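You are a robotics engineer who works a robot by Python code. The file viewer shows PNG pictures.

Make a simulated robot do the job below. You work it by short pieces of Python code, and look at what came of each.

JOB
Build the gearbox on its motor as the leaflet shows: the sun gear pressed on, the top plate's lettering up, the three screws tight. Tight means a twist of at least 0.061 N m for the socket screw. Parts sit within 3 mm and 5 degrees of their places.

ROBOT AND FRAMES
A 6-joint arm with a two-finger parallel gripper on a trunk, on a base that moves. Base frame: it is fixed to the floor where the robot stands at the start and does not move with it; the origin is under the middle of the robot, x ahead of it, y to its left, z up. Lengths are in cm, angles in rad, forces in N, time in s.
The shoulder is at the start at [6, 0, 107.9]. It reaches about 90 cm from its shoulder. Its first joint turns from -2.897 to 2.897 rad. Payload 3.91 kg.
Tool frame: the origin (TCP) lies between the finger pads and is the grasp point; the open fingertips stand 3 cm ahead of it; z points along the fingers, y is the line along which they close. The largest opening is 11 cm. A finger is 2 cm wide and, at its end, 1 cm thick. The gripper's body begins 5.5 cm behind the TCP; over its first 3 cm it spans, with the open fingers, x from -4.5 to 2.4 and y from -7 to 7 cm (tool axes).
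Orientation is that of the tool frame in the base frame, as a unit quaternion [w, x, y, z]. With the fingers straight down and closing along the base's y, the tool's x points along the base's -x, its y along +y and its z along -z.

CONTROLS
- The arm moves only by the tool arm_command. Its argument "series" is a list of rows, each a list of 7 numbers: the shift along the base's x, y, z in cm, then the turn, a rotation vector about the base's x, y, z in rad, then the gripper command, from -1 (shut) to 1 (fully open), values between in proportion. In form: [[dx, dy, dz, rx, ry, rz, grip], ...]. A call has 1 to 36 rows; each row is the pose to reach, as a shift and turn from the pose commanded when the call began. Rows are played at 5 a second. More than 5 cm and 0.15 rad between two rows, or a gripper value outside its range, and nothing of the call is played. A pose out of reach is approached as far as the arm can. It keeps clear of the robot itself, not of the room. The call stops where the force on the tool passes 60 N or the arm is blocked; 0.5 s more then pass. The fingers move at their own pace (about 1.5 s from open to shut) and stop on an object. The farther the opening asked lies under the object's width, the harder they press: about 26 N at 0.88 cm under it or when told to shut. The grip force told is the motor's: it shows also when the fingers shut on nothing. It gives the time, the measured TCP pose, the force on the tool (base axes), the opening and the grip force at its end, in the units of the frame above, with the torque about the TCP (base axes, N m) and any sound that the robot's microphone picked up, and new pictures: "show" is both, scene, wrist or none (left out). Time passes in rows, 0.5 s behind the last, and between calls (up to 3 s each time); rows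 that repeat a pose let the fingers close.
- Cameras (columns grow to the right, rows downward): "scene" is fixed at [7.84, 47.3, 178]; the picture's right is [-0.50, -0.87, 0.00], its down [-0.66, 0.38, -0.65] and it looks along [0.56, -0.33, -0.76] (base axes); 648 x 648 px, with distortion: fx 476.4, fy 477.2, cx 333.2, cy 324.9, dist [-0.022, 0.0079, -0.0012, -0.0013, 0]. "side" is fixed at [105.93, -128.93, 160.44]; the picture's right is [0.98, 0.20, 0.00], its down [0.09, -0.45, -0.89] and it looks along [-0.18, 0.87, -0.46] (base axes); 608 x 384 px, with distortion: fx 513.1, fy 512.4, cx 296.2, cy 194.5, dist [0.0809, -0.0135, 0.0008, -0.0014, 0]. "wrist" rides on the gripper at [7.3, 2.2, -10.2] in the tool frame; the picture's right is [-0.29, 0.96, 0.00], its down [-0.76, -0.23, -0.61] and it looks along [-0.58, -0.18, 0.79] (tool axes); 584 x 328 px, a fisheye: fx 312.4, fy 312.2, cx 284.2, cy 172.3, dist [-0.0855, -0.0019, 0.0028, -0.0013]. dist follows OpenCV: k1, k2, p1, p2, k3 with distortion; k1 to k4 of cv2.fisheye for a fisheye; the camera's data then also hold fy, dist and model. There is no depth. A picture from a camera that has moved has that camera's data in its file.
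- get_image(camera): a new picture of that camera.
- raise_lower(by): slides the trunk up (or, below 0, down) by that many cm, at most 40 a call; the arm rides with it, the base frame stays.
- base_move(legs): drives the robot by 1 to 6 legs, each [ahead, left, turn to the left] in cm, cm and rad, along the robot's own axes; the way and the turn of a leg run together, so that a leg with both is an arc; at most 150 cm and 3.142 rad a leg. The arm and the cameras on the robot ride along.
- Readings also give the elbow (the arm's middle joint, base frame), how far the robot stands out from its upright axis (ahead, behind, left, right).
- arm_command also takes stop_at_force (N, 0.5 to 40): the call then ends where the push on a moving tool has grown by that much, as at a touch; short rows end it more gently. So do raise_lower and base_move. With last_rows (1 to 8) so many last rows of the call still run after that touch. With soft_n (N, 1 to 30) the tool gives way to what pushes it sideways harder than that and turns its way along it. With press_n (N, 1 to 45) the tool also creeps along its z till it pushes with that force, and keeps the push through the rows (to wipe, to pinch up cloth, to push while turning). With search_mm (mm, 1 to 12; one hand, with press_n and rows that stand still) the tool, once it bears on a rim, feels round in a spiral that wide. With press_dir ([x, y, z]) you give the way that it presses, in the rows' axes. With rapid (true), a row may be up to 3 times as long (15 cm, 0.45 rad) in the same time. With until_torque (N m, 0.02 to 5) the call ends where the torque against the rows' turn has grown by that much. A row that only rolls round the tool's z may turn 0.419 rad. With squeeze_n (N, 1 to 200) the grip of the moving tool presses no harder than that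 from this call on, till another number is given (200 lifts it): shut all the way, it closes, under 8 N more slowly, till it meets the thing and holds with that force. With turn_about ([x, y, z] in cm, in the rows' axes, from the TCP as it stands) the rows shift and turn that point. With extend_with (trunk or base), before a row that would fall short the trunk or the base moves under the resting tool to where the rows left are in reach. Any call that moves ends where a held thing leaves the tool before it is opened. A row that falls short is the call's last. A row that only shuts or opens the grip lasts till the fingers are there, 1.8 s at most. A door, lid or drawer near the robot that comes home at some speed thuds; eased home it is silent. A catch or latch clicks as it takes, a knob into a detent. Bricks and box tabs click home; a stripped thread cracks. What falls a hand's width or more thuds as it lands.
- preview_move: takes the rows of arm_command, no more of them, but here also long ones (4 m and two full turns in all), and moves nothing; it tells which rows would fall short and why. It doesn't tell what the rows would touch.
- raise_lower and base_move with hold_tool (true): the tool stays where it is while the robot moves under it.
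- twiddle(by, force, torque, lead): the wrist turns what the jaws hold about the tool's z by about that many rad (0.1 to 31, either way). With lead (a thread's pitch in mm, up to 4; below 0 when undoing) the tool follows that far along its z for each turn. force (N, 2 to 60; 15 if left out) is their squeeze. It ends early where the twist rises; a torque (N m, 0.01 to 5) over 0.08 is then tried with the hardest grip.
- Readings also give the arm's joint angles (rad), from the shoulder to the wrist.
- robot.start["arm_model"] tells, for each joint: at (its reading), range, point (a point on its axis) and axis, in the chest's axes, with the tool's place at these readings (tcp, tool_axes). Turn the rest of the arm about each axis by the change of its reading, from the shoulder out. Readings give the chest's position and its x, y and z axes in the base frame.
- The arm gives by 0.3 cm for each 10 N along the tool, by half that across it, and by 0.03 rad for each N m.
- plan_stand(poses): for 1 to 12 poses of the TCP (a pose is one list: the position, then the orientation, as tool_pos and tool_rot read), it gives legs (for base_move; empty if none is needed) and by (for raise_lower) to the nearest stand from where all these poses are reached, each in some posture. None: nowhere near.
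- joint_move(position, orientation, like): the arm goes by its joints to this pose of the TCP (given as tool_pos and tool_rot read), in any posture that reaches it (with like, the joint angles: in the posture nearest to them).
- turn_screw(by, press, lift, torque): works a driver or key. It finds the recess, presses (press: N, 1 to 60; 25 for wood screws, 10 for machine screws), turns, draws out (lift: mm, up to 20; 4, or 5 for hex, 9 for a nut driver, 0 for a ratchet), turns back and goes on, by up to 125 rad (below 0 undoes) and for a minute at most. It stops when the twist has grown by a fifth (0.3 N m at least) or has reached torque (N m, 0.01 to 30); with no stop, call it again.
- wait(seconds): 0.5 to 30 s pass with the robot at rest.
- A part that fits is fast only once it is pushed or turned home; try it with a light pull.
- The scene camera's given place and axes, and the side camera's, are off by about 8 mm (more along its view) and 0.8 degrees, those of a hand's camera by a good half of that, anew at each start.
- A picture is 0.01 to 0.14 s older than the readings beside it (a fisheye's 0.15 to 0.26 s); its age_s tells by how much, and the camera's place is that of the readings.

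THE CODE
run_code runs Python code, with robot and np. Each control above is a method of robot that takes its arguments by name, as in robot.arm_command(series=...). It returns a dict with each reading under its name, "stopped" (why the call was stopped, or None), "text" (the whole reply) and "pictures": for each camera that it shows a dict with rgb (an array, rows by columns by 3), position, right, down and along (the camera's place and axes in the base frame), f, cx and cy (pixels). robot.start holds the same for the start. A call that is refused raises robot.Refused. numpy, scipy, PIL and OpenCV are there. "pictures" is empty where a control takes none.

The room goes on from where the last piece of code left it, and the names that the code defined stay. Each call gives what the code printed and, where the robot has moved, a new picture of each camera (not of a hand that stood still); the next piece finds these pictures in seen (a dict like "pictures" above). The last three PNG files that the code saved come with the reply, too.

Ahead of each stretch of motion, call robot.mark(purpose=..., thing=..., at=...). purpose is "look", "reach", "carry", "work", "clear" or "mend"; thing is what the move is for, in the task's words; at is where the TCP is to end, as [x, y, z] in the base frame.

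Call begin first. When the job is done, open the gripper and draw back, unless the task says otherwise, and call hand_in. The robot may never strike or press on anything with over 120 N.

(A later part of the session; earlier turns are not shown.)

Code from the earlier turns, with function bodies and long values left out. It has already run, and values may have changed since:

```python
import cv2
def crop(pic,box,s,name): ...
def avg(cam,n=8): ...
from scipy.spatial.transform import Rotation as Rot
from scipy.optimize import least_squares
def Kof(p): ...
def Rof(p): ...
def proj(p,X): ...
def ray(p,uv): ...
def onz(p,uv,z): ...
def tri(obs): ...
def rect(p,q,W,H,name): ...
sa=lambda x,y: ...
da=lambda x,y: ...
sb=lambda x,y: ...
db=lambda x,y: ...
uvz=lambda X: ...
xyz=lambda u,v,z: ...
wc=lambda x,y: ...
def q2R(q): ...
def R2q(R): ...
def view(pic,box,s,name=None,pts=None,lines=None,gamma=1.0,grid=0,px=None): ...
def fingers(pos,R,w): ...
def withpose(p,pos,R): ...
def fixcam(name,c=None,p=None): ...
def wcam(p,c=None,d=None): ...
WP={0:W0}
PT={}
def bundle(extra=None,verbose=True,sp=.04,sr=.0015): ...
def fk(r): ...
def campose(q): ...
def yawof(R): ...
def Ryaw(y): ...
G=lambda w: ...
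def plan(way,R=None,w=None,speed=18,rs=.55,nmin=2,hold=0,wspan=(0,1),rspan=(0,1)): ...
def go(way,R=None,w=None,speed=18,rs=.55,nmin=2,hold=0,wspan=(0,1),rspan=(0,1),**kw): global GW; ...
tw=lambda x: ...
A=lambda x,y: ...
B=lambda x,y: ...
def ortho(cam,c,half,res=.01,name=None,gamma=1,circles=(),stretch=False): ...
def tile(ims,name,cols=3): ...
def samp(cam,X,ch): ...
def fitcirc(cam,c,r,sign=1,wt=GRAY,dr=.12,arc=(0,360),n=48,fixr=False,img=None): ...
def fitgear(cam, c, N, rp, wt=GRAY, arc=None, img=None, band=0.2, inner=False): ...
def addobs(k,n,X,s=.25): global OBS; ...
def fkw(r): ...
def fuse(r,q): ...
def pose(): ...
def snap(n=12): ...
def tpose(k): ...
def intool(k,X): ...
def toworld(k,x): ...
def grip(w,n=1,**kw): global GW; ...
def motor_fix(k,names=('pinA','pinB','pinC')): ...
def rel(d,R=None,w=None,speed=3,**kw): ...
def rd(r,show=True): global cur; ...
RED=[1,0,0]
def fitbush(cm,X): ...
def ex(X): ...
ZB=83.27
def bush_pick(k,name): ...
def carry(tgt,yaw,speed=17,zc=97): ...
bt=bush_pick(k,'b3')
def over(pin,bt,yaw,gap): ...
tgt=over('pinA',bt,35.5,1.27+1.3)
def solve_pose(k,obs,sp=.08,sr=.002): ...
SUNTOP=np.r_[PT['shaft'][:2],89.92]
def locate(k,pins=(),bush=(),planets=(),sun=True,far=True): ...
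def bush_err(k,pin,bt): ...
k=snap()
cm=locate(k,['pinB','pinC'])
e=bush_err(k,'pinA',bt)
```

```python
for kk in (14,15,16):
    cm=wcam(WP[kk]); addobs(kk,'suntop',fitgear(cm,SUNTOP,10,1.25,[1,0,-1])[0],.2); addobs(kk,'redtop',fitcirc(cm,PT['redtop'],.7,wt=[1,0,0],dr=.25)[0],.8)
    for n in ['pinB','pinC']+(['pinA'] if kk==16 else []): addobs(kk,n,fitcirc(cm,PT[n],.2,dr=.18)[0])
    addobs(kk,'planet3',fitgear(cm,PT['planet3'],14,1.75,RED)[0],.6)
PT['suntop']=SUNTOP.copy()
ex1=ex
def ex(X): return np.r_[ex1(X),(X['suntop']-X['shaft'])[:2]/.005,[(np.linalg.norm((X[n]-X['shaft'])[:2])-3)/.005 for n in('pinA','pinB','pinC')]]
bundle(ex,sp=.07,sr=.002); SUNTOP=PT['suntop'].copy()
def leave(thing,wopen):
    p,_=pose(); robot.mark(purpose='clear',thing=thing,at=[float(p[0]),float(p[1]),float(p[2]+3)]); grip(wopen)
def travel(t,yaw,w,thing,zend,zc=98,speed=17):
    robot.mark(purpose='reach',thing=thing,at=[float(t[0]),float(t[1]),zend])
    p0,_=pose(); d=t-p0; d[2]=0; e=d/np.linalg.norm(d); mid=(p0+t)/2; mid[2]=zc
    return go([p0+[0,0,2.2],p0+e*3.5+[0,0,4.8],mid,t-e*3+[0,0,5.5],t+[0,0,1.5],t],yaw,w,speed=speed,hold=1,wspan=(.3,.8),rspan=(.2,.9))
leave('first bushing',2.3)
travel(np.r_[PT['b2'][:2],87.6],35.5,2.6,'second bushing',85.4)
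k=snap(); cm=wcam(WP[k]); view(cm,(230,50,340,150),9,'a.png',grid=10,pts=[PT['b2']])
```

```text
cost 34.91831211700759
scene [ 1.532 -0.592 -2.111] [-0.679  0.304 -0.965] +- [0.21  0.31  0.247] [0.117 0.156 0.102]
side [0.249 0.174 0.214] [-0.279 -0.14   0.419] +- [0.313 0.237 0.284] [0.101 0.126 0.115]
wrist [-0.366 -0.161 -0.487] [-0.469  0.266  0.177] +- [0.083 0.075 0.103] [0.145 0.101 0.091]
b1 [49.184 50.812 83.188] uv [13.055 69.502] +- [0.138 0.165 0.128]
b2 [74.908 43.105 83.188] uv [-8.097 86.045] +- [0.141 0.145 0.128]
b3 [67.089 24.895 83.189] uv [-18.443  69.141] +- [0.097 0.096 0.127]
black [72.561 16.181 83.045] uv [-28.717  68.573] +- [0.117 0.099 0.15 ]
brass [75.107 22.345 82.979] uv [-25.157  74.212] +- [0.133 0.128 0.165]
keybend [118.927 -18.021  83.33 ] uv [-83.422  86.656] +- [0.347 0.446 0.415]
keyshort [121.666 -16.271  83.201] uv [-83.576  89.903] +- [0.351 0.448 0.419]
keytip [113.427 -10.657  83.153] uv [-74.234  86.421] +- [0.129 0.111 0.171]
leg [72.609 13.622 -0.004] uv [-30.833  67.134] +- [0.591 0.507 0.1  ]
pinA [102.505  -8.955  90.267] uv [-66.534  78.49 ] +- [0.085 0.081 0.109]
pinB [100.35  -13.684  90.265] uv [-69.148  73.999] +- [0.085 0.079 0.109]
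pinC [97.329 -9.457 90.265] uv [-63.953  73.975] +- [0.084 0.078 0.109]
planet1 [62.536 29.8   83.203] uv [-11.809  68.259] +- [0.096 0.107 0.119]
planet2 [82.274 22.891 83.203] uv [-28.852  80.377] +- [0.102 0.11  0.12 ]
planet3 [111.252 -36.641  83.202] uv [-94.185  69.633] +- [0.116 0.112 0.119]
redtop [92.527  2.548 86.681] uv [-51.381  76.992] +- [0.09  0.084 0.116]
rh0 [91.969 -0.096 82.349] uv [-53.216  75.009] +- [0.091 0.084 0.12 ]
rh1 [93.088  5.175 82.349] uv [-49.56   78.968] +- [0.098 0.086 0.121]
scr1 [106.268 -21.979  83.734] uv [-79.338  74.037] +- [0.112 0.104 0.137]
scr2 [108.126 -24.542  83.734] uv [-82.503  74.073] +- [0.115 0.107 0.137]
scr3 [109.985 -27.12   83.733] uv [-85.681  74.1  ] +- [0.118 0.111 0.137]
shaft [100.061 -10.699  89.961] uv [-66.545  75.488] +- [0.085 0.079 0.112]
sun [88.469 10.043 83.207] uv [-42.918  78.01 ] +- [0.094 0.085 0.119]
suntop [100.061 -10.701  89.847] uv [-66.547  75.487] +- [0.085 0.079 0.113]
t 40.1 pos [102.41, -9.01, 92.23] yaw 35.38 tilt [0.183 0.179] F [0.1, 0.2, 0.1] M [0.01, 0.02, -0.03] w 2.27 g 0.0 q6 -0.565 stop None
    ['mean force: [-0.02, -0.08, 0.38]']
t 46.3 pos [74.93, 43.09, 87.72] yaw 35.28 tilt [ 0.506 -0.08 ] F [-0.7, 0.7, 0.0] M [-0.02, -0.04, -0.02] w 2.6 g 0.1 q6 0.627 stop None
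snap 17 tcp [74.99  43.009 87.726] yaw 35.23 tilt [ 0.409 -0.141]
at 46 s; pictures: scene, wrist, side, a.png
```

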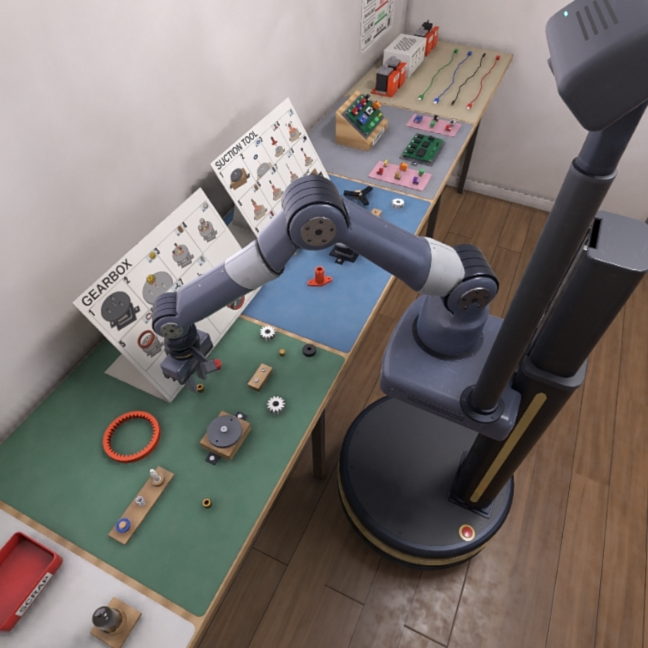

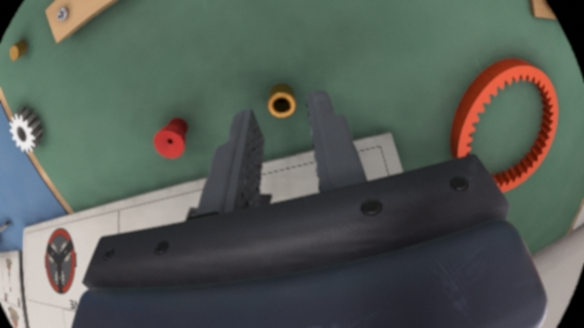

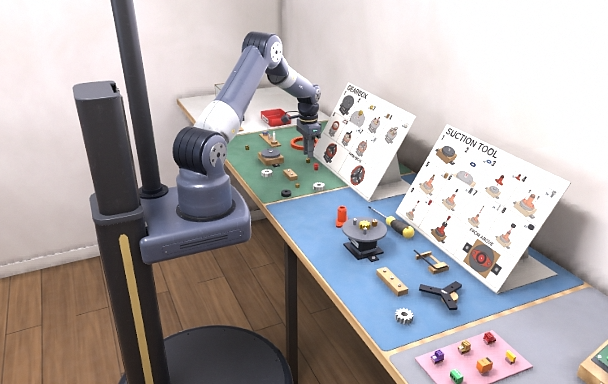

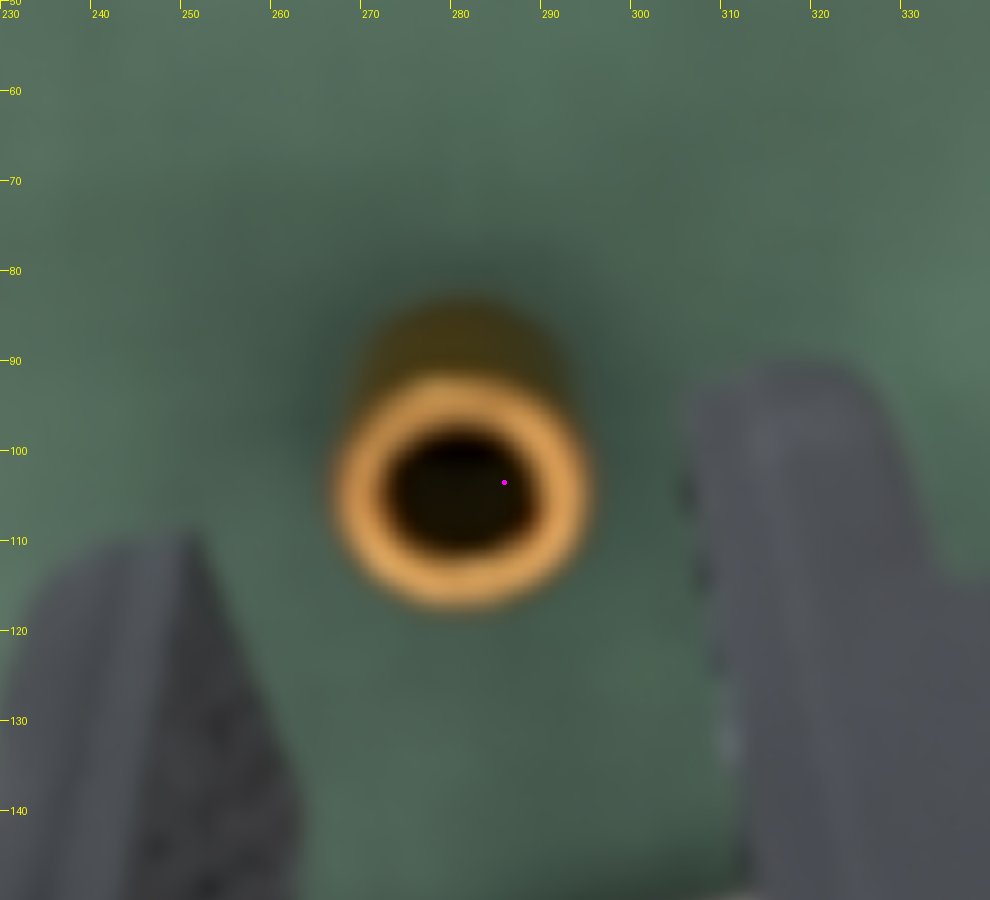

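```python
PT['b2']=onz(cm,(281.3,104.6),ZB); addobs(k,'b2',fitbush(cm,PT['b2'])); addobs(k,'planet2',fitgear(cm,PT['planet2'],14,1.75,RED)[0],.6); kring=k
bt=bush_pick(k,'b2')
tgt=over('pinC',bt,-19,1.27+1.2)
robot.mark(purpose='carry',thing='second bushing',at=[float(tgt[0]),float(tgt[1]),92.2])
carry(tgt,-19)
k=snap(); cm=locate(k,['pinB','pinA'],far=False); e=bush_err(k,'pinC',bt)
view(cm,(180,50,400,220),5.5,'a.png',grid=10,pts=[PT[n] for n in('pinA','pinB','pinC','shaft')])
```

```text
bush (array([75.037, 42.871, 83.27 ]), np.float64(0.45894912675751587), np.float64(0.005672620911979906)) (array([75.032, 42.876, 83.27 ]), np.float64(0.7325247513751635), np.float64(0.00712601046673722))
bush (array([75.037, 42.871, 83.27 ]), np.float64(0.45894912675751587), np.float64(0.005672620911979906)) (array([75.032, 42.876, 83.27 ]), np.float64(0.7325247513751635), np.float64(0.00712601046673722))
t 47.4 pos [74.91, 42.78, 85.41] yaw 35.75 tilt [ 0.324 -0.257] F [-0.6, -0.4, -0.2] M [-0.02, 0.01, 0.02] w 2.29 g 0.0 q6 0.618 stop None
t 48.0 pos [74.89, 42.83, 85.45] yaw 35.75 tilt [ 0.285 -0.51 ] F [0.0, 0.3, 0.8] M [-0.01, -0.01, 0.02] w 1.39 g 26.0 q6 0.618 stop None
    ['mean force: [-0.05, -0.05, 0.68]']
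snap 18 tcp [74.944 42.77  85.363] yaw 35.73 tilt [ 0.299 -0.382]
bush (array([75.078, 42.84 , 83.27 ]), np.float64(0.46491534373724436), np.float64(0.008820245263102378)) (array([75.092, 42.838, 83.27 ]), np.float64(0.7088903771656734), np.float64(0.006666916008369543))
in tool [-0.154 -0.009  2.093]
t 54.1 pos [97.13, -9.45, 94.67] yaw -19.00 tilt [0.151 0.207] F [0.7, -0.8, 0.1] M [0.0, 0.01, -0.01] w 1.39 g 26.3 q6 0.377 stop None
snap 19 tcp [97.167 -9.36  94.692] yaw -18.96 tilt [0.167 0.239]
{'sun': np.float64(4.635869228905146)}
locate d [ 0.147  0.259 -0.198] [-0.056  0.039  0.136] res [  2.   -0.1   0.5  12.3  -7.8 -13.9]
[-0.157 -0.014  2.093] 0.482584651476837 [-0.243  0.208  2.094] 0.8903721744248646
err [-0.213 -0.395 -0.866]
at 54 s; pictures: scene, wrist, side, a.png
```

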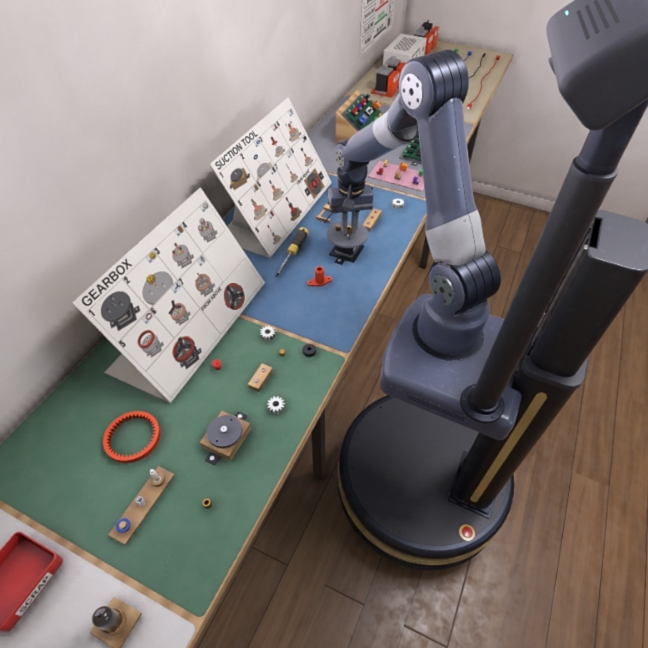

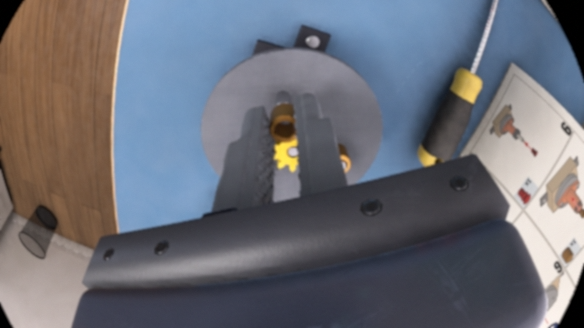

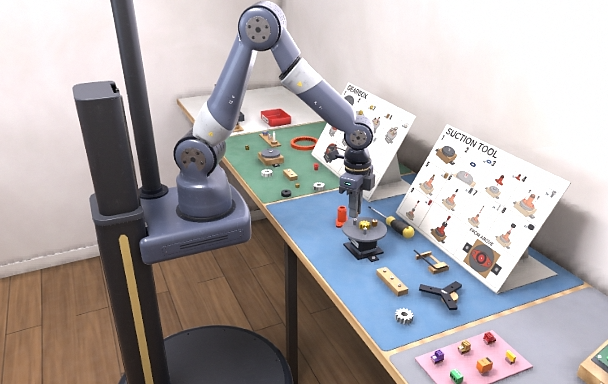

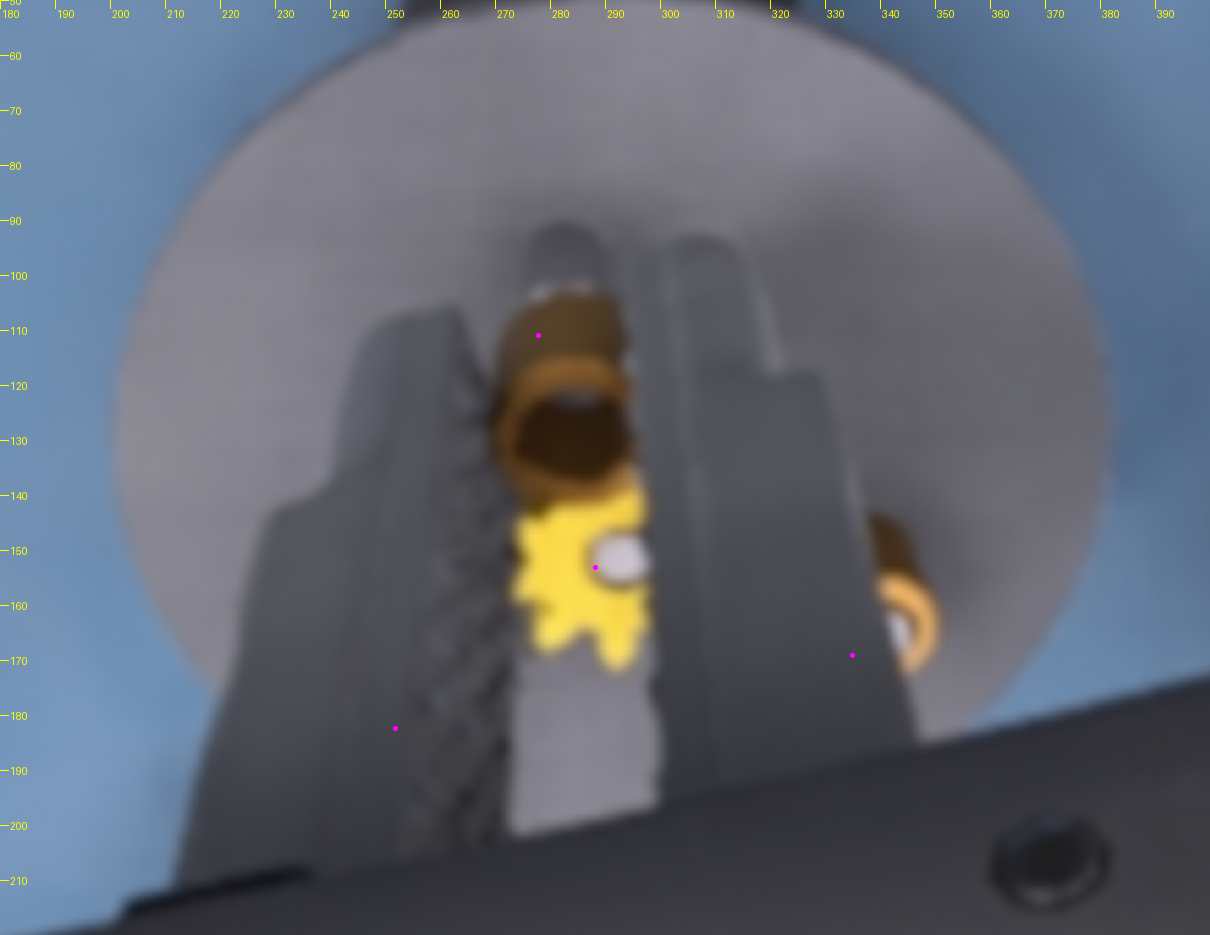

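```python
def handmask(k,extra=None):
    q=dict(WP[k]); q['tp']=np.zeros(3); q['tR']=Rot.identity(); q['d']=np.zeros(6); cm=wcam(q); w=q['r']['width'] if 'r' in q else 11
    m=np.zeros((328,584),np.uint8)
    for sg in(1,-1):
        for z0,z1,t,hw in((3.05,1.5,1.05,1.05),(1.6,-5,1.75,1.2)):
            X=[[x,sg*y,z] for x in(-hw,hw) for y in(w/2-.05,w/2+t) for z in(z0,z1)]
            cv2.fillConvexPoly(m,cv2.convexHull(proj(cm,X).astype(np.int32)),1)
    cv2.fillPoly(m,[np.array([[60,328],[98,230],[300,192],[490,148],[525,200],[555,300],[584,328]],np.int32)],1)
    m[:3]=1; Y,X=np.mgrid[:328,:584]; m[np.hypot(X-284,Y-172)>300]=1
    return cv2.dilate(m,np.ones((7,7),np.uint8))
def visible(k,uv):
    m=handmask(k); uv=np.round(uv).astype(int); ok=(uv[:,0]>=0)&(uv[:,0]<584)&(uv[:,1]>=0)&(uv[:,1]<328); ok[ok]=m[uv[ok,1],uv[ok,0]]==0; return ok
def edgepts(k,c,r,wt,sign,dr=.35,n=180,thr=.5):
    cm=wcam(WP[k]); ch=cm['f32']@np.array(wt,float) if not callable(wt) else wt(cm['f32']); a=np.linspace(0,2*np.pi,n,endpoint=False); rs=r+np.linspace(-dr,dr,61)
    X=np.stack([c[0]+np.cos(a)[:,None]*rs,c[1]+np.sin(a)[:,None]*rs,np.full((n,61),c[2])],-1)
    g=sign*np.gradient(samp(cm,X.reshape(-1,3),ch).reshape(n,61),axis=1); m=g.max(1); w=np.clip(g-.7*m[:,None],0,None)+1e-12; re=(w*rs).sum(1)/w.sum(1)
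    E=np.c_[c[0]+np.cos(a)*re,c[1]+np.sin(a)*re,np.full(n,c[2])]; uv=proj(cm,E); ok=visible(k,uv)&visible(k,proj(cm,X[:,-1]))&visible(k,proj(cm,X[:,0])); ok&=m>thr*np.median(m[ok]); return uv[ok]
RB=lambda f:(f[...,0]-f[...,2])
UV={kk:edgepts(kk,np.r_[PT['shaft'][:2],88.65],5.9,RB,-1) for kk in(2,7,11,14,15,16)}
s=least_squares(lambda x:np.concatenate([np.linalg.norm(onz(wcam(WP[kk]),uv,x[2])[:,:2]-x[:2],axis=1)-x[3] for kk,uv in UV.items()]+[(x[:2]-PT['shaft'][:2])*1]),[*PT['shaft'][:2],88.65,5.9],loss='cauchy',f_scale=.02)
print(s.x,PT['shaft'],np.median(abs(s.fun))); DISC=s.x.copy()
def solve_pose(k,obs,rim=None,sp=.08,sr=.002):
    q=WP[k]
    def res(d):
        cm=wcam(q,None,d); r=[]
        if obs: r.append(((proj(cm,[o[0] for o in obs])-np.array([o[1] for o in obs]))/np.array([o[2] for o in obs])[:,None]).ravel())
        if rim is not None: r.append((np.linalg.norm(onz(cm,rim,DISC[2])[:,:2]-DISC[:2],axis=1)-DISC[3])/.06)
        return np.concatenate(r+[d[:3]/sp,d[3:]/sr])
    s=least_squares(res,np.zeros(6),x_scale=[.1]*3+[.002]*3,loss='soft_l1',f_scale=1); q['d']=s.x
    print('locate d',s.x[:3],np.degrees(s.x[3:]),'res',s.fun[:2*len(obs)].round(1),'rim',None if rim is None else (len(rim),np.median(abs(s.fun[2*len(obs):-6]))*.06)); return wcam(q)
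def locate2(k,pins=(),shaft=True,rim=True):
    WP[k]['d']=np.zeros(6); cm=wcam(WP[k]); obs=[]
    uv=edgepts(k,DISC[:3],DISC[3],RB,-1) if rim else None
    if rim: cm=solve_pose(k,[],uv)
    if shaft: obs.append((PT['shaft'],proj(cm,fitcirc(cm,PT['shaft'],.32,-1,wt=[0,0,1],dr=.15)[0])[0],.4))
    for n in pins: obs.append((PT[n],proj(cm,fitcirc(cm,PT[n],.2,dr=.15)[0])[0],.25))
    return solve_pose(k,obs,uv) if obs else cm
def bush_err(k,pin,bt):
    cm=wcam(WP[k]); y=yawof(WP[k]['tR']); arc=(y+150,y+390)
    a=fitcirc(cm,toworld(k,bt),.48,1,RED,arc=arc); print('held at',intool(k,a[0]),'was',bt)
    bot=toworld(k,bt+[0,0,1.27]); e=PT[pin]-bot; print('err',e); return e
cm=locate2(k); e=bush_err(k,'pinC',bt)
circ=lambda c,r:np.array(c)+np.array([[r*np.cos(a),r*np.sin(a),0] for a in np.linspace(0,2*np.pi,73)])
view(cm,(180,50,400,220),5.5,'a.png',grid=10,pts=[PT[n] for n in('pinA','pinB','pinC','shaft')],lines=[circ(DISC[:3],DISC[3]),circ(PT['pinC'],.4),circ(np.r_[PT['pinC'][:2],88.68],.4)])
```

```text
[100.069 -10.695  88.512   5.901] [100.061 -10.699  89.961] 0.007606516002534924
locate d [ 0.073 -0.01   0.003] [0.013 0.073 0.002] res [] rim (95, np.float64(0.020780020866592253))
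locate d [ 0.069 -0.008 -0.01 ] [0.019 0.055 0.002] res [-0.3 -3.4] rim (95, np.float64(0.022116268305538256))
held at [-0.157 -0.014  2.093] was [-0.154 -0.009  2.093]
err [-0.056 -0.046 -1.055]
at 54 s; pictures: a.png
```

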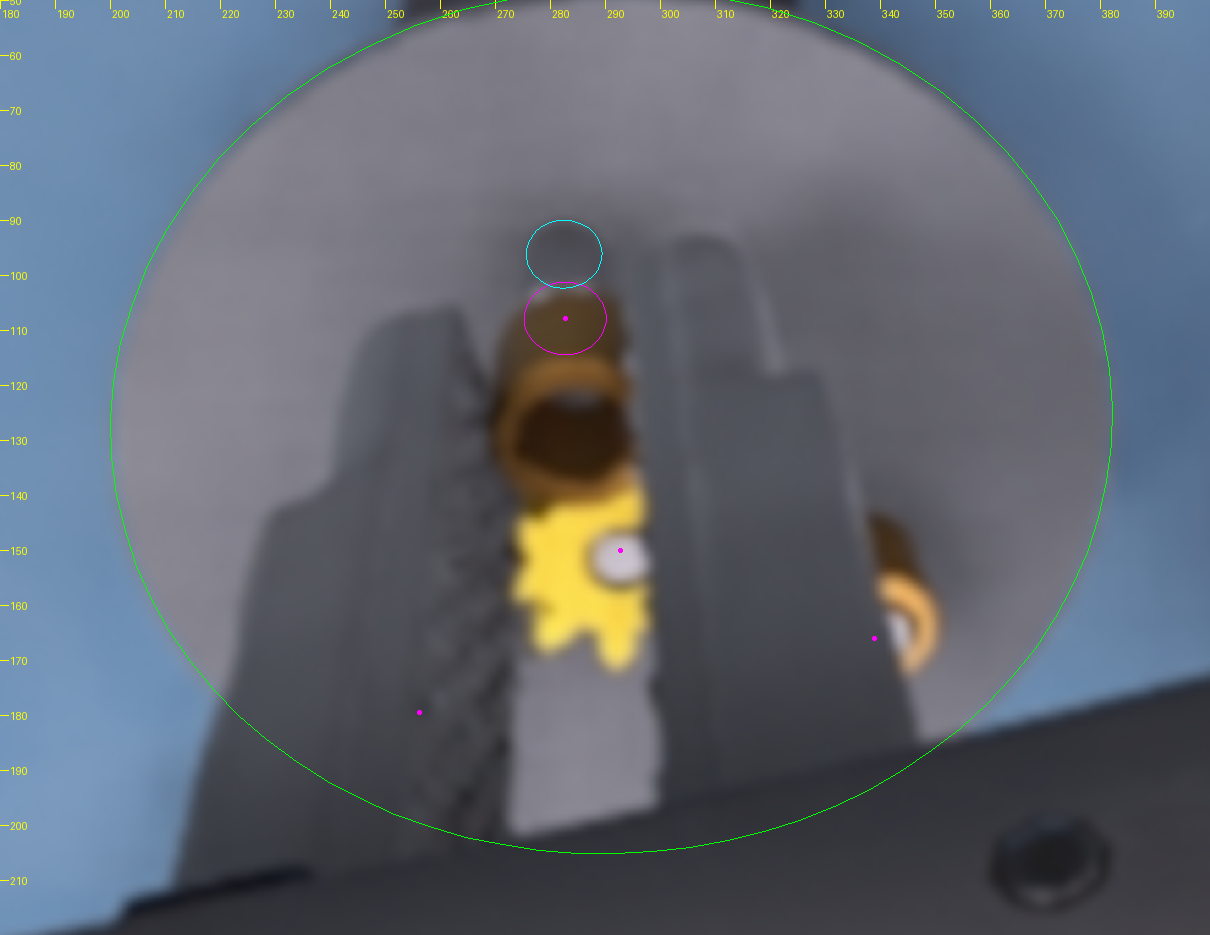

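```python
def rimres(cm,uv,x): return np.minimum(np.linalg.norm(onz(cm,uv,x[2])[:,:2]-x[:2],axis=1),np.linalg.norm(onz(cm,uv,x[2]-x[4])[:,:2]-x[:2],axis=1))-x[3]
DISC=np.r_[DISC,.4]
def solve_pose(k,obs,rim=None,sp=.08,sr=.002):
    q=WP[k]
    def res(d):
        cm=wcam(q,None,d); r=[]
        if obs: r.append(((proj(cm,[o[0] for o in obs])-np.array([o[1] for o in obs]))/np.array([o[2] for o in obs])[:,None]).ravel())
        if rim is not None: r.append(rimres(cm,rim,DISC)/.06)
        return np.concatenate(r+[d[:3]/sp,d[3:]/sr])
    s=least_squares(res,np.zeros(6),x_scale=[.1]*3+[.002]*3,loss='soft_l1',f_scale=1); q['d']=s.x
    print('locate d',s.x[:3],np.degrees(s.x[3:]),'res',s.fun[:2*len(obs)].round(1),'rim',None if rim is None else (len(rim),np.median(abs(s.fun[2*len(obs):-6]))*.06)); return wcam(q)
cm=locate2(k); e=bush_err(k,'pinC',bt)
rel([[e[0],e[1],-.4],[e[0],e[1],e[2]+.25]],speed=2.5)
r=rd(robot.arm_command(series=[[0,0,0,0,0,0,-1]]*2,press_n=9,search_mm=2))
k=snap(); cm=locate2(k); e=bush_err(k,'pinC',bt)
view(cm,(180,50,400,220),5.5,'a.png',grid=10,pts=[PT[n] for n in('pinA','pinB','pinC','shaft')])
```

```text
locate d [ 0.022  0.022 -0.008] [0.015 0.018 0.003] res [] rim (95, np.float64(0.008181755526629253))
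locate d [ 0.019  0.022 -0.017] [0.019 0.005 0.003] res [-0.3 -1.3] rim (95, np.float64(0.006805236853370644))
held at [-0.157 -0.014  2.093] was [-0.154 -0.009  2.093]
err [-0.009 -0.077 -1.047]
t 54.9 pos [97.03, -9.31, 94.07] yaw -19.00 tilt [0.151 0.207] F [0.6, -0.2, -0.5] M [-0.03, -0.01, -0.03] w 1.39 g 26.0 q6 0.377 stop None
t 59.4 pos [97.12, -9.36, 92.13] yaw -19.45 tilt [ 0.3   -0.284] F [0.1, -0.8, 0.9] M [0.0, 0.01, 0.01] w 1.39 g 25.9 q6 0.396 stop stopped in row 2: it sank and bears again, or is held from two sides; the commanded pose is now the measured one
    ['mean force: [0.22, -1.24, 5.21]', 'the tool went since the first touch: [0.04, -0.04, -1.63]']
snap 20 tcp [97.2   -9.446 92.106] yaw -19.42 tilt [ 0.309 -0.295]
locate d [0.011 0.05  0.041] [0.02  0.013 0.005] res [] rim (82, np.float64(0.009788435810377027))
locate d [0.011 0.054 0.023] [0.005 0.02  0.005] res [ 0.7 -1.8] rim (82, np.float64(0.00917287416225454))
held at [-0.034 -0.02   2.093] was [-0.154 -0.009  2.093]
err [-0.041  0.011  1.497]
at 59 s; pictures: scene, wrist, side, a.png
```

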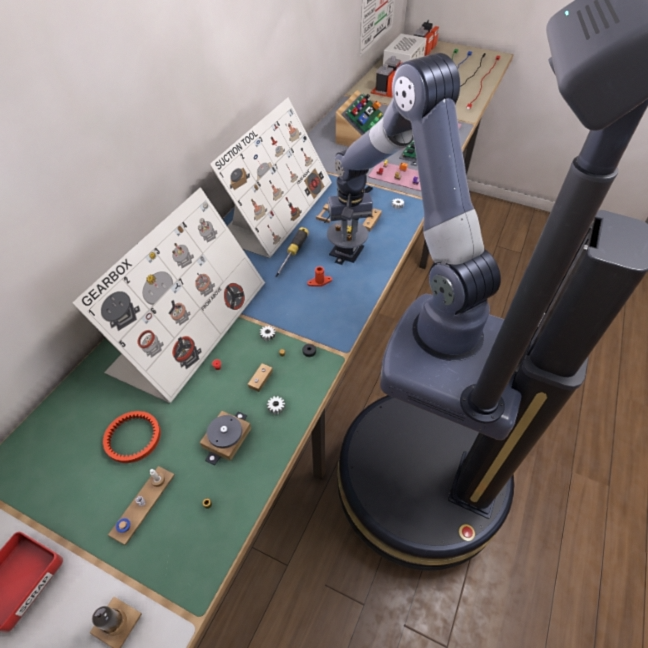

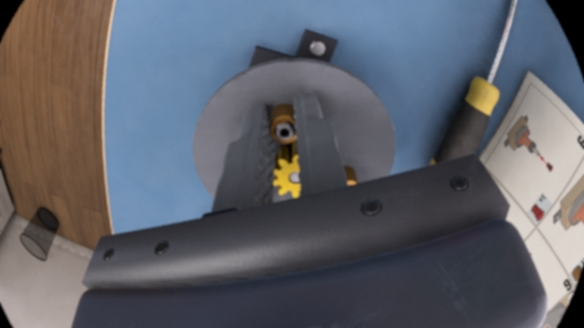

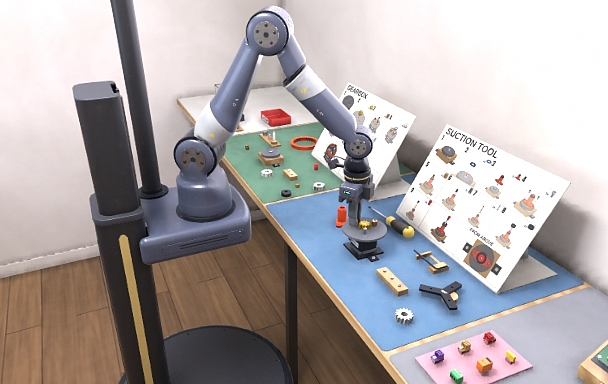

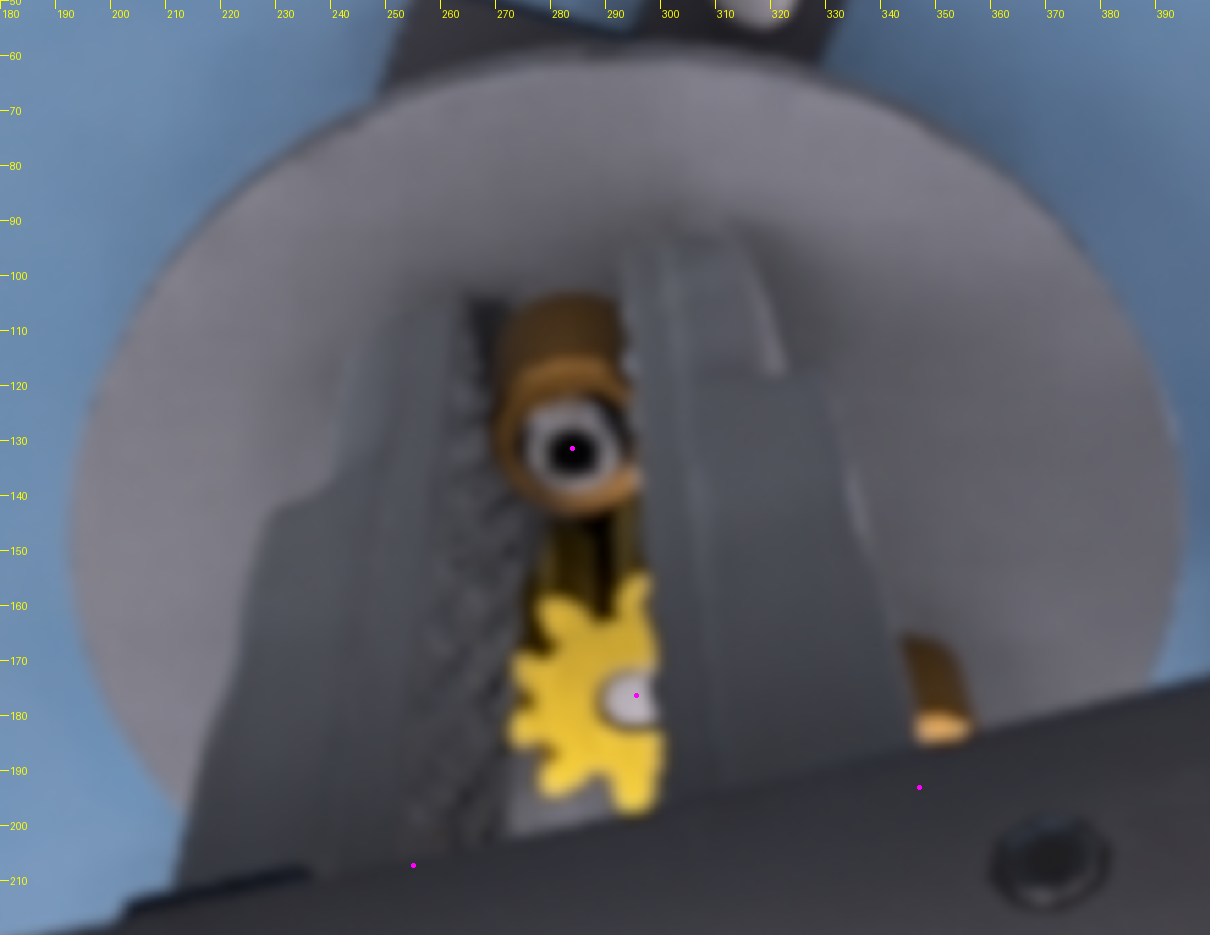

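```python
addobs(k,'pinC',fitcirc(cm,PT['pinC'],.2,dr=.15)[0])
leave('second bushing',2.3)
travel(np.r_[PT['b1'][:2],87.6],70,2.6,'third bushing',85.4,speed=19.5)
k=snap(); cm=wcam(WP[k]); view(cm,(230,50,340,150),9,'a.png',grid=10,pts=[PT['b1']])
```

```text
t 60.2 pos [97.07, -9.34, 92.15] yaw -19.45 tilt [ 0.3   -0.284] F [-0.1, 0.2, -0.3] M [0.02, 0.0, 0.0] w 2.27 g 0.0 q6 0.398 stop None
    ['mean force: [0.03, -0.14, 0.09]']
t 66.7 pos [49.21, 50.87, 87.64] yaw 70.21 tilt [-0.028 -0.16 ] F [0.7, -0.8, -0.1] M [0.02, -0.02, 0.02] w 2.59 g 0.0 q6 0.45 stop None
snap 21 tcp [49.392 50.783 87.616] yaw 70.15 tilt [-0.023 -0.158]
at 67 s; pictures: scene, wrist, side, a.png
```

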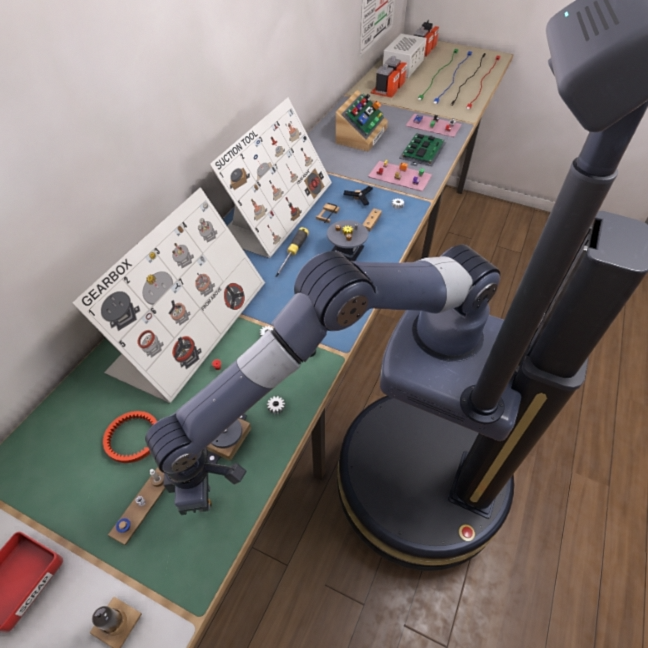

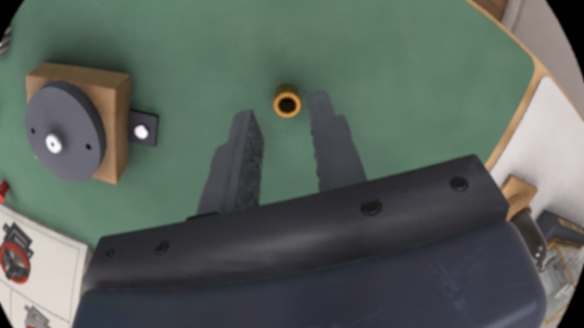

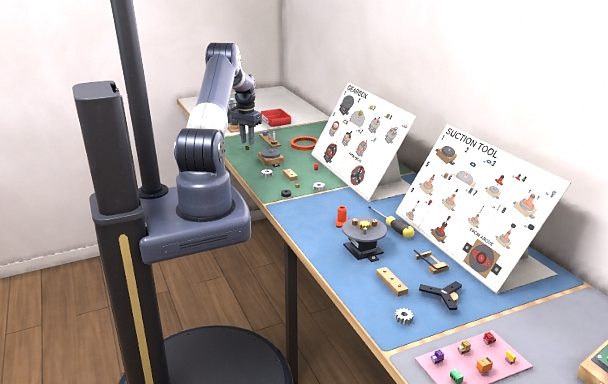

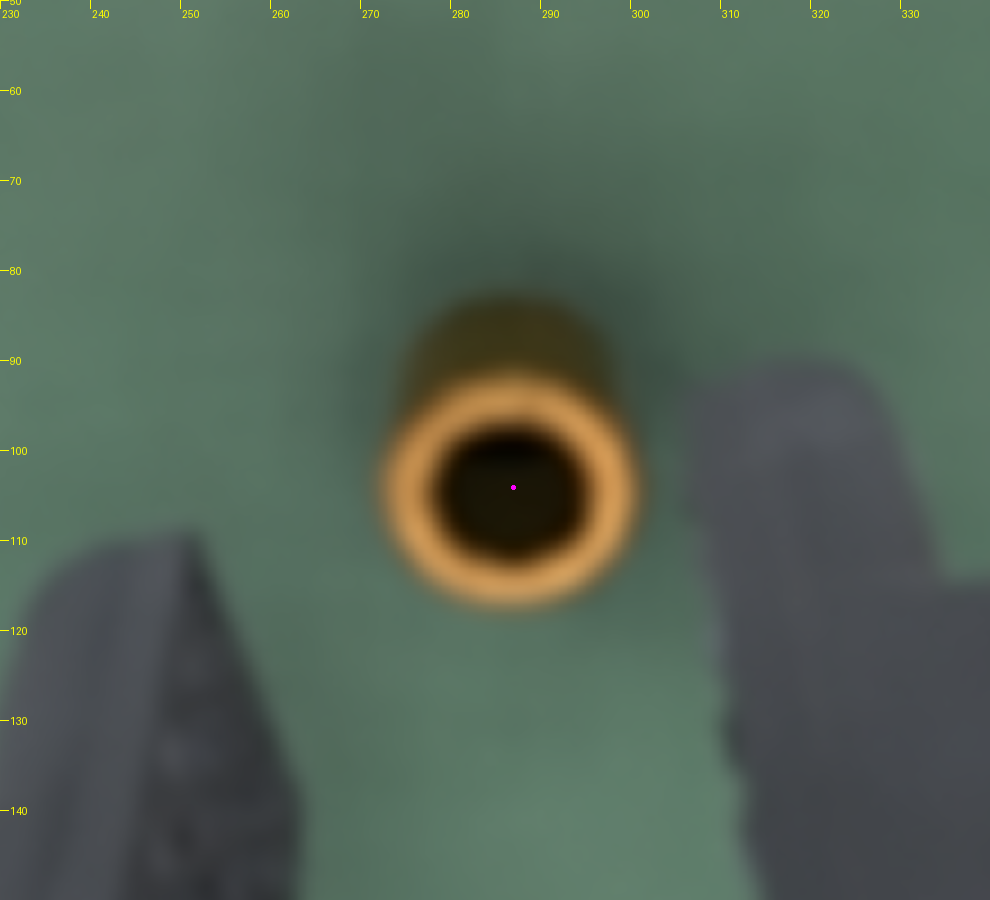

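```python
addobs(k,'b1',fitbush(cm,np.r_[PT['b1'][:2],ZB]))
bt=bush_pick(k,'b1')
tgt=over('pinB',bt,90,1.27+1.2)
robot.mark(purpose='carry',thing='third bushing',at=[float(tgt[0]),float(tgt[1]),92.2])
carry(tgt,90,speed=19.5,zc=98)
k=snap(); cm=locate2(k); e=bush_err(k,'pinB',bt)
view(cm,(180,50,400,220),5.5,'a.png',grid=10,pts=[PT[n] for n in('pinA','pinB','pinC','shaft')],lines=[circ(DISC[:3],DISC[3]),circ(PT['pinB'],.4),circ(np.r_[PT['pinB'][:2],88.68],.4)])
```

```text
bush (array([49.204, 50.811, 83.27 ]), np.float64(0.4710592001752661), np.float64(0.002889407138909672)) (array([49.204, 50.801, 83.27 ]), np.float64(0.7245841361016694), np.float64(0.006383685932264016))
bush (array([49.204, 50.811, 83.27 ]), np.float64(0.4710592001752661), np.float64(0.002889407138909672)) (array([49.204, 50.801, 83.27 ]), np.float64(0.7245841361016694), np.float64(0.006383685932264016))
t 67.7 pos [49.2, 50.89, 85.47] yaw 70.21 tilt [ 0.038 -0.253] F [0.0, -0.4, -0.1] M [-0.02, 0.0, -0.03] w 2.29 g 0.0 q6 0.452 stop None
t 68.3 pos [49.23, 50.86, 85.48] yaw 70.21 tilt [ 0.038 -0.253] F [-0.3, -0.5, 0.1] M [0.02, 0.0, -0.02] w 1.41 g 26.0 q6 0.452 stop None
    ['mean force: [-0.18, -0.12, 0.24]']
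snap 22 tcp [49.296 50.774 85.469] yaw 70.17 tilt [ 0.03  -0.285]
bush (array([49.307, 50.76 , 83.27 ]), np.float64(0.47561205453819333), np.float64(0.007684769463360108)) (array([49.317, 50.777, 83.27 ]), np.float64(0.7053950946384437), np.float64(0.009635999888565672))
in tool [-0.01  -0.012  2.199]
t 75.5 pos [99.99, -13.39, 94.86] yaw 90.16 tilt [-0.162  0.162] F [0.0, 0.4, 0.4] M [0.04, 0.02, -0.01] w 1.41 g 26.3 q6 -1.62 stop None
snap 23 tcp [100.08  -13.426  94.812] yaw 90.06 tilt [-0.086  0.215]
locate d [ 0.071 -0.054  0.068] [-0.039 -0.026 -0.005] res [] rim (101, np.float64(0.0074496264324537265))
locate d [ 0.065 -0.054  0.061] [-0.037 -0.049 -0.005] res [ 8.  -0.7] rim (101, np.float64(0.009419312475205999))
held at [-0.025 -0.005  2.199] was [-0.01  -0.012  2.199]
err [ 0.195 -0.224 -1.139]
at 76 s; pictures: scene, wrist, side, a.png
```

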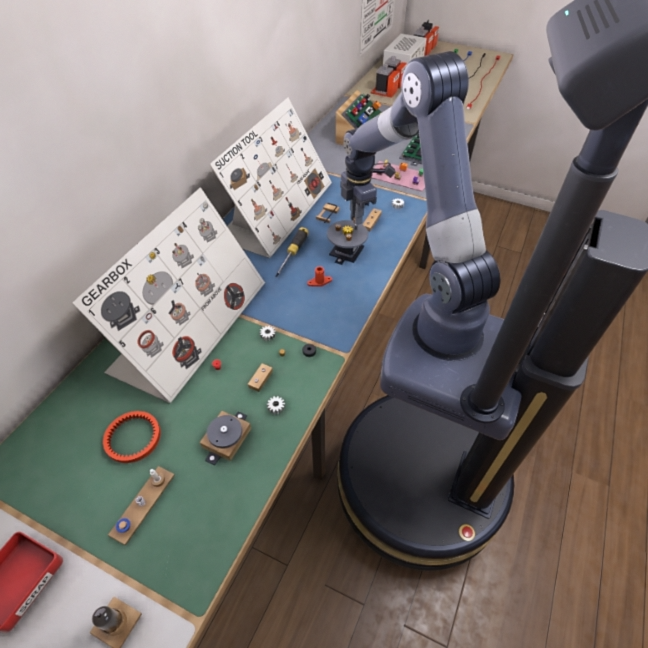

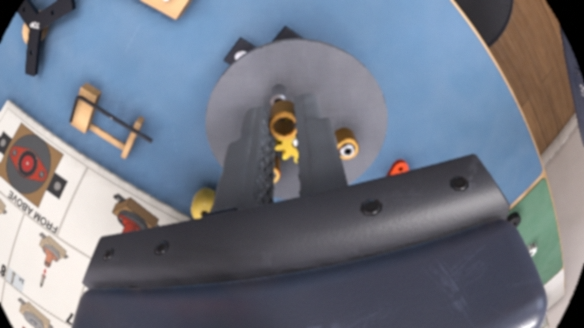

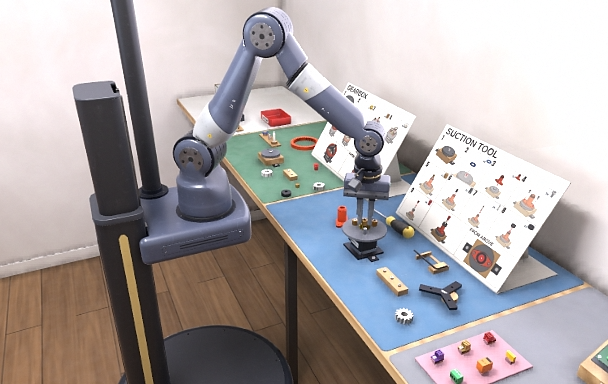

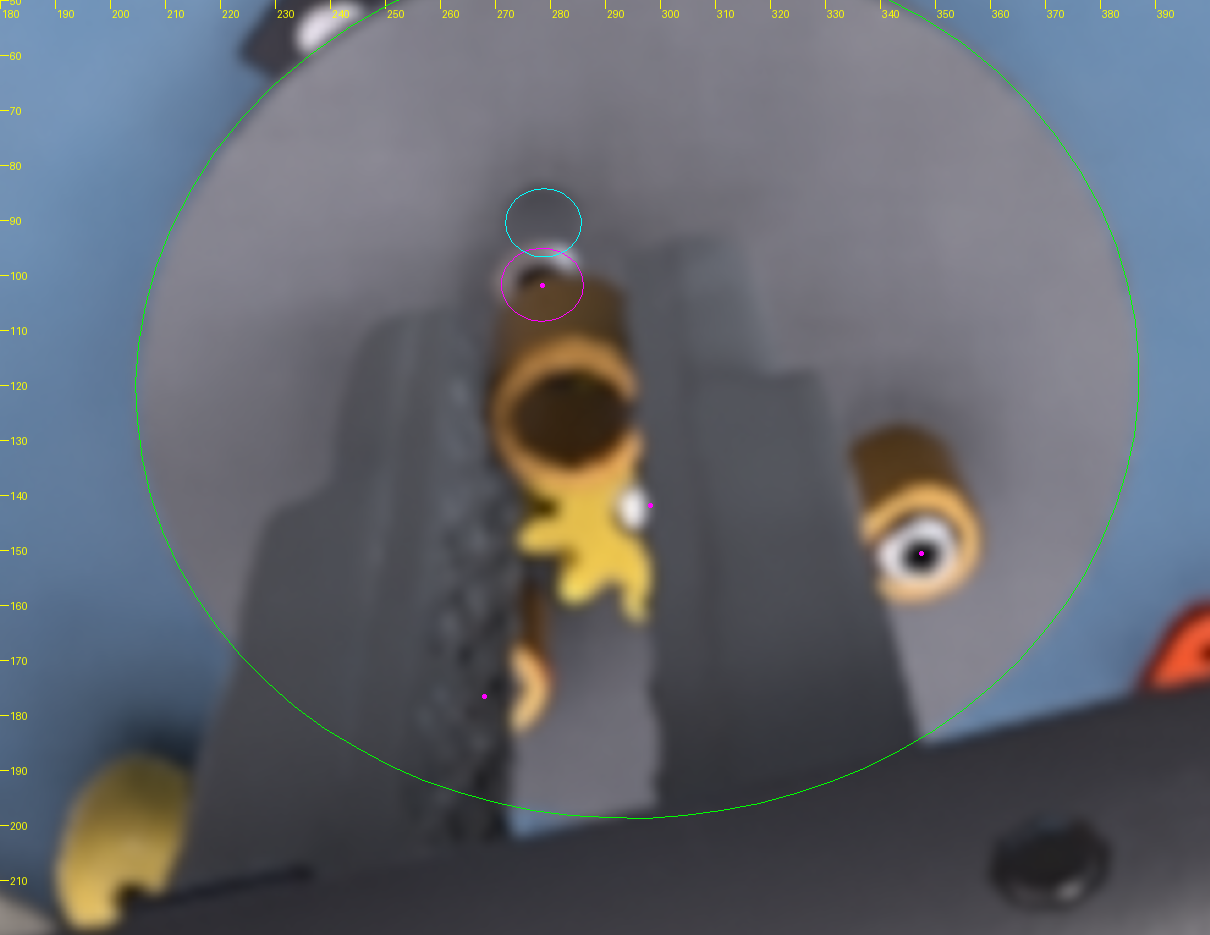

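```python
kB=k
cm=locate2(k,['pinC'],shaft=False); e=bush_err(k,'pinB',bt); addobs(k,'pinC',fitcirc(cm,PT['pinC'],.2,dr=.15)[0])
rel([[e[0],e[1],-.4],[e[0],e[1],e[2]+.3]],speed=2.5)
k=snap(); cm=locate2(k,['pinC'],shaft=False); e=bush_err(k,'pinB',bt)
if np.hypot(*e[:2])<.12:
    r=rd(robot.arm_command(series=[[0,0,0,0,0,0,-1]]*2,press_n=9,search_mm=2))
    k=snap(); cm=locate2(k,shaft=False); e=bush_err(k,'pinB',bt)
view(cm,(180,50,400,220),5.5,'a.png',grid=10,pts=[PT[n] for n in('pinA','pinB','pinC','shaft')])
```

```text
locate d [ 0.071 -0.054  0.068] [-0.039 -0.026 -0.005] res [] rim (101, np.float64(0.0074496264324537265))
locate d [ 0.065 -0.057  0.058] [-0.027 -0.061  0.032] res [ 0.6 -1.3] rim (101, np.float64(0.008555954023244716))
held at [-0.025 -0.005  2.199] was [-0.01  -0.012  2.199]
err [ 0.194 -0.222 -1.136]
t 76.6 pos [100.2, -13.84, 94.05] yaw 90.16 tilt [-0.162  0.162] F [0.3, 0.2, -0.9] M [0.04, -0.03, -0.01] w 1.41 g 25.7 q6 -1.628 stop None
snap 24 tcp [100.283 -13.827  94.021] yaw 90.04 tilt [-0.094  0.249]
locate d [-0.008  0.011 -0.017] [-0.041 -0.025  0.001] res [] rim (89, np.float64(0.010220242752117414))
locate d [-0.015  0.009 -0.032] [-0.038 -0.059  0.039] res [ 0.8 -1.1] rim (89, np.float64(0.009797268455447927))
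held at [-0.023  0.003  2.199] was [-0.01  -0.012  2.199]
err [ 0.071  0.112 -0.254]
at 77 s; pictures: scene, wrist, side, a.png
```

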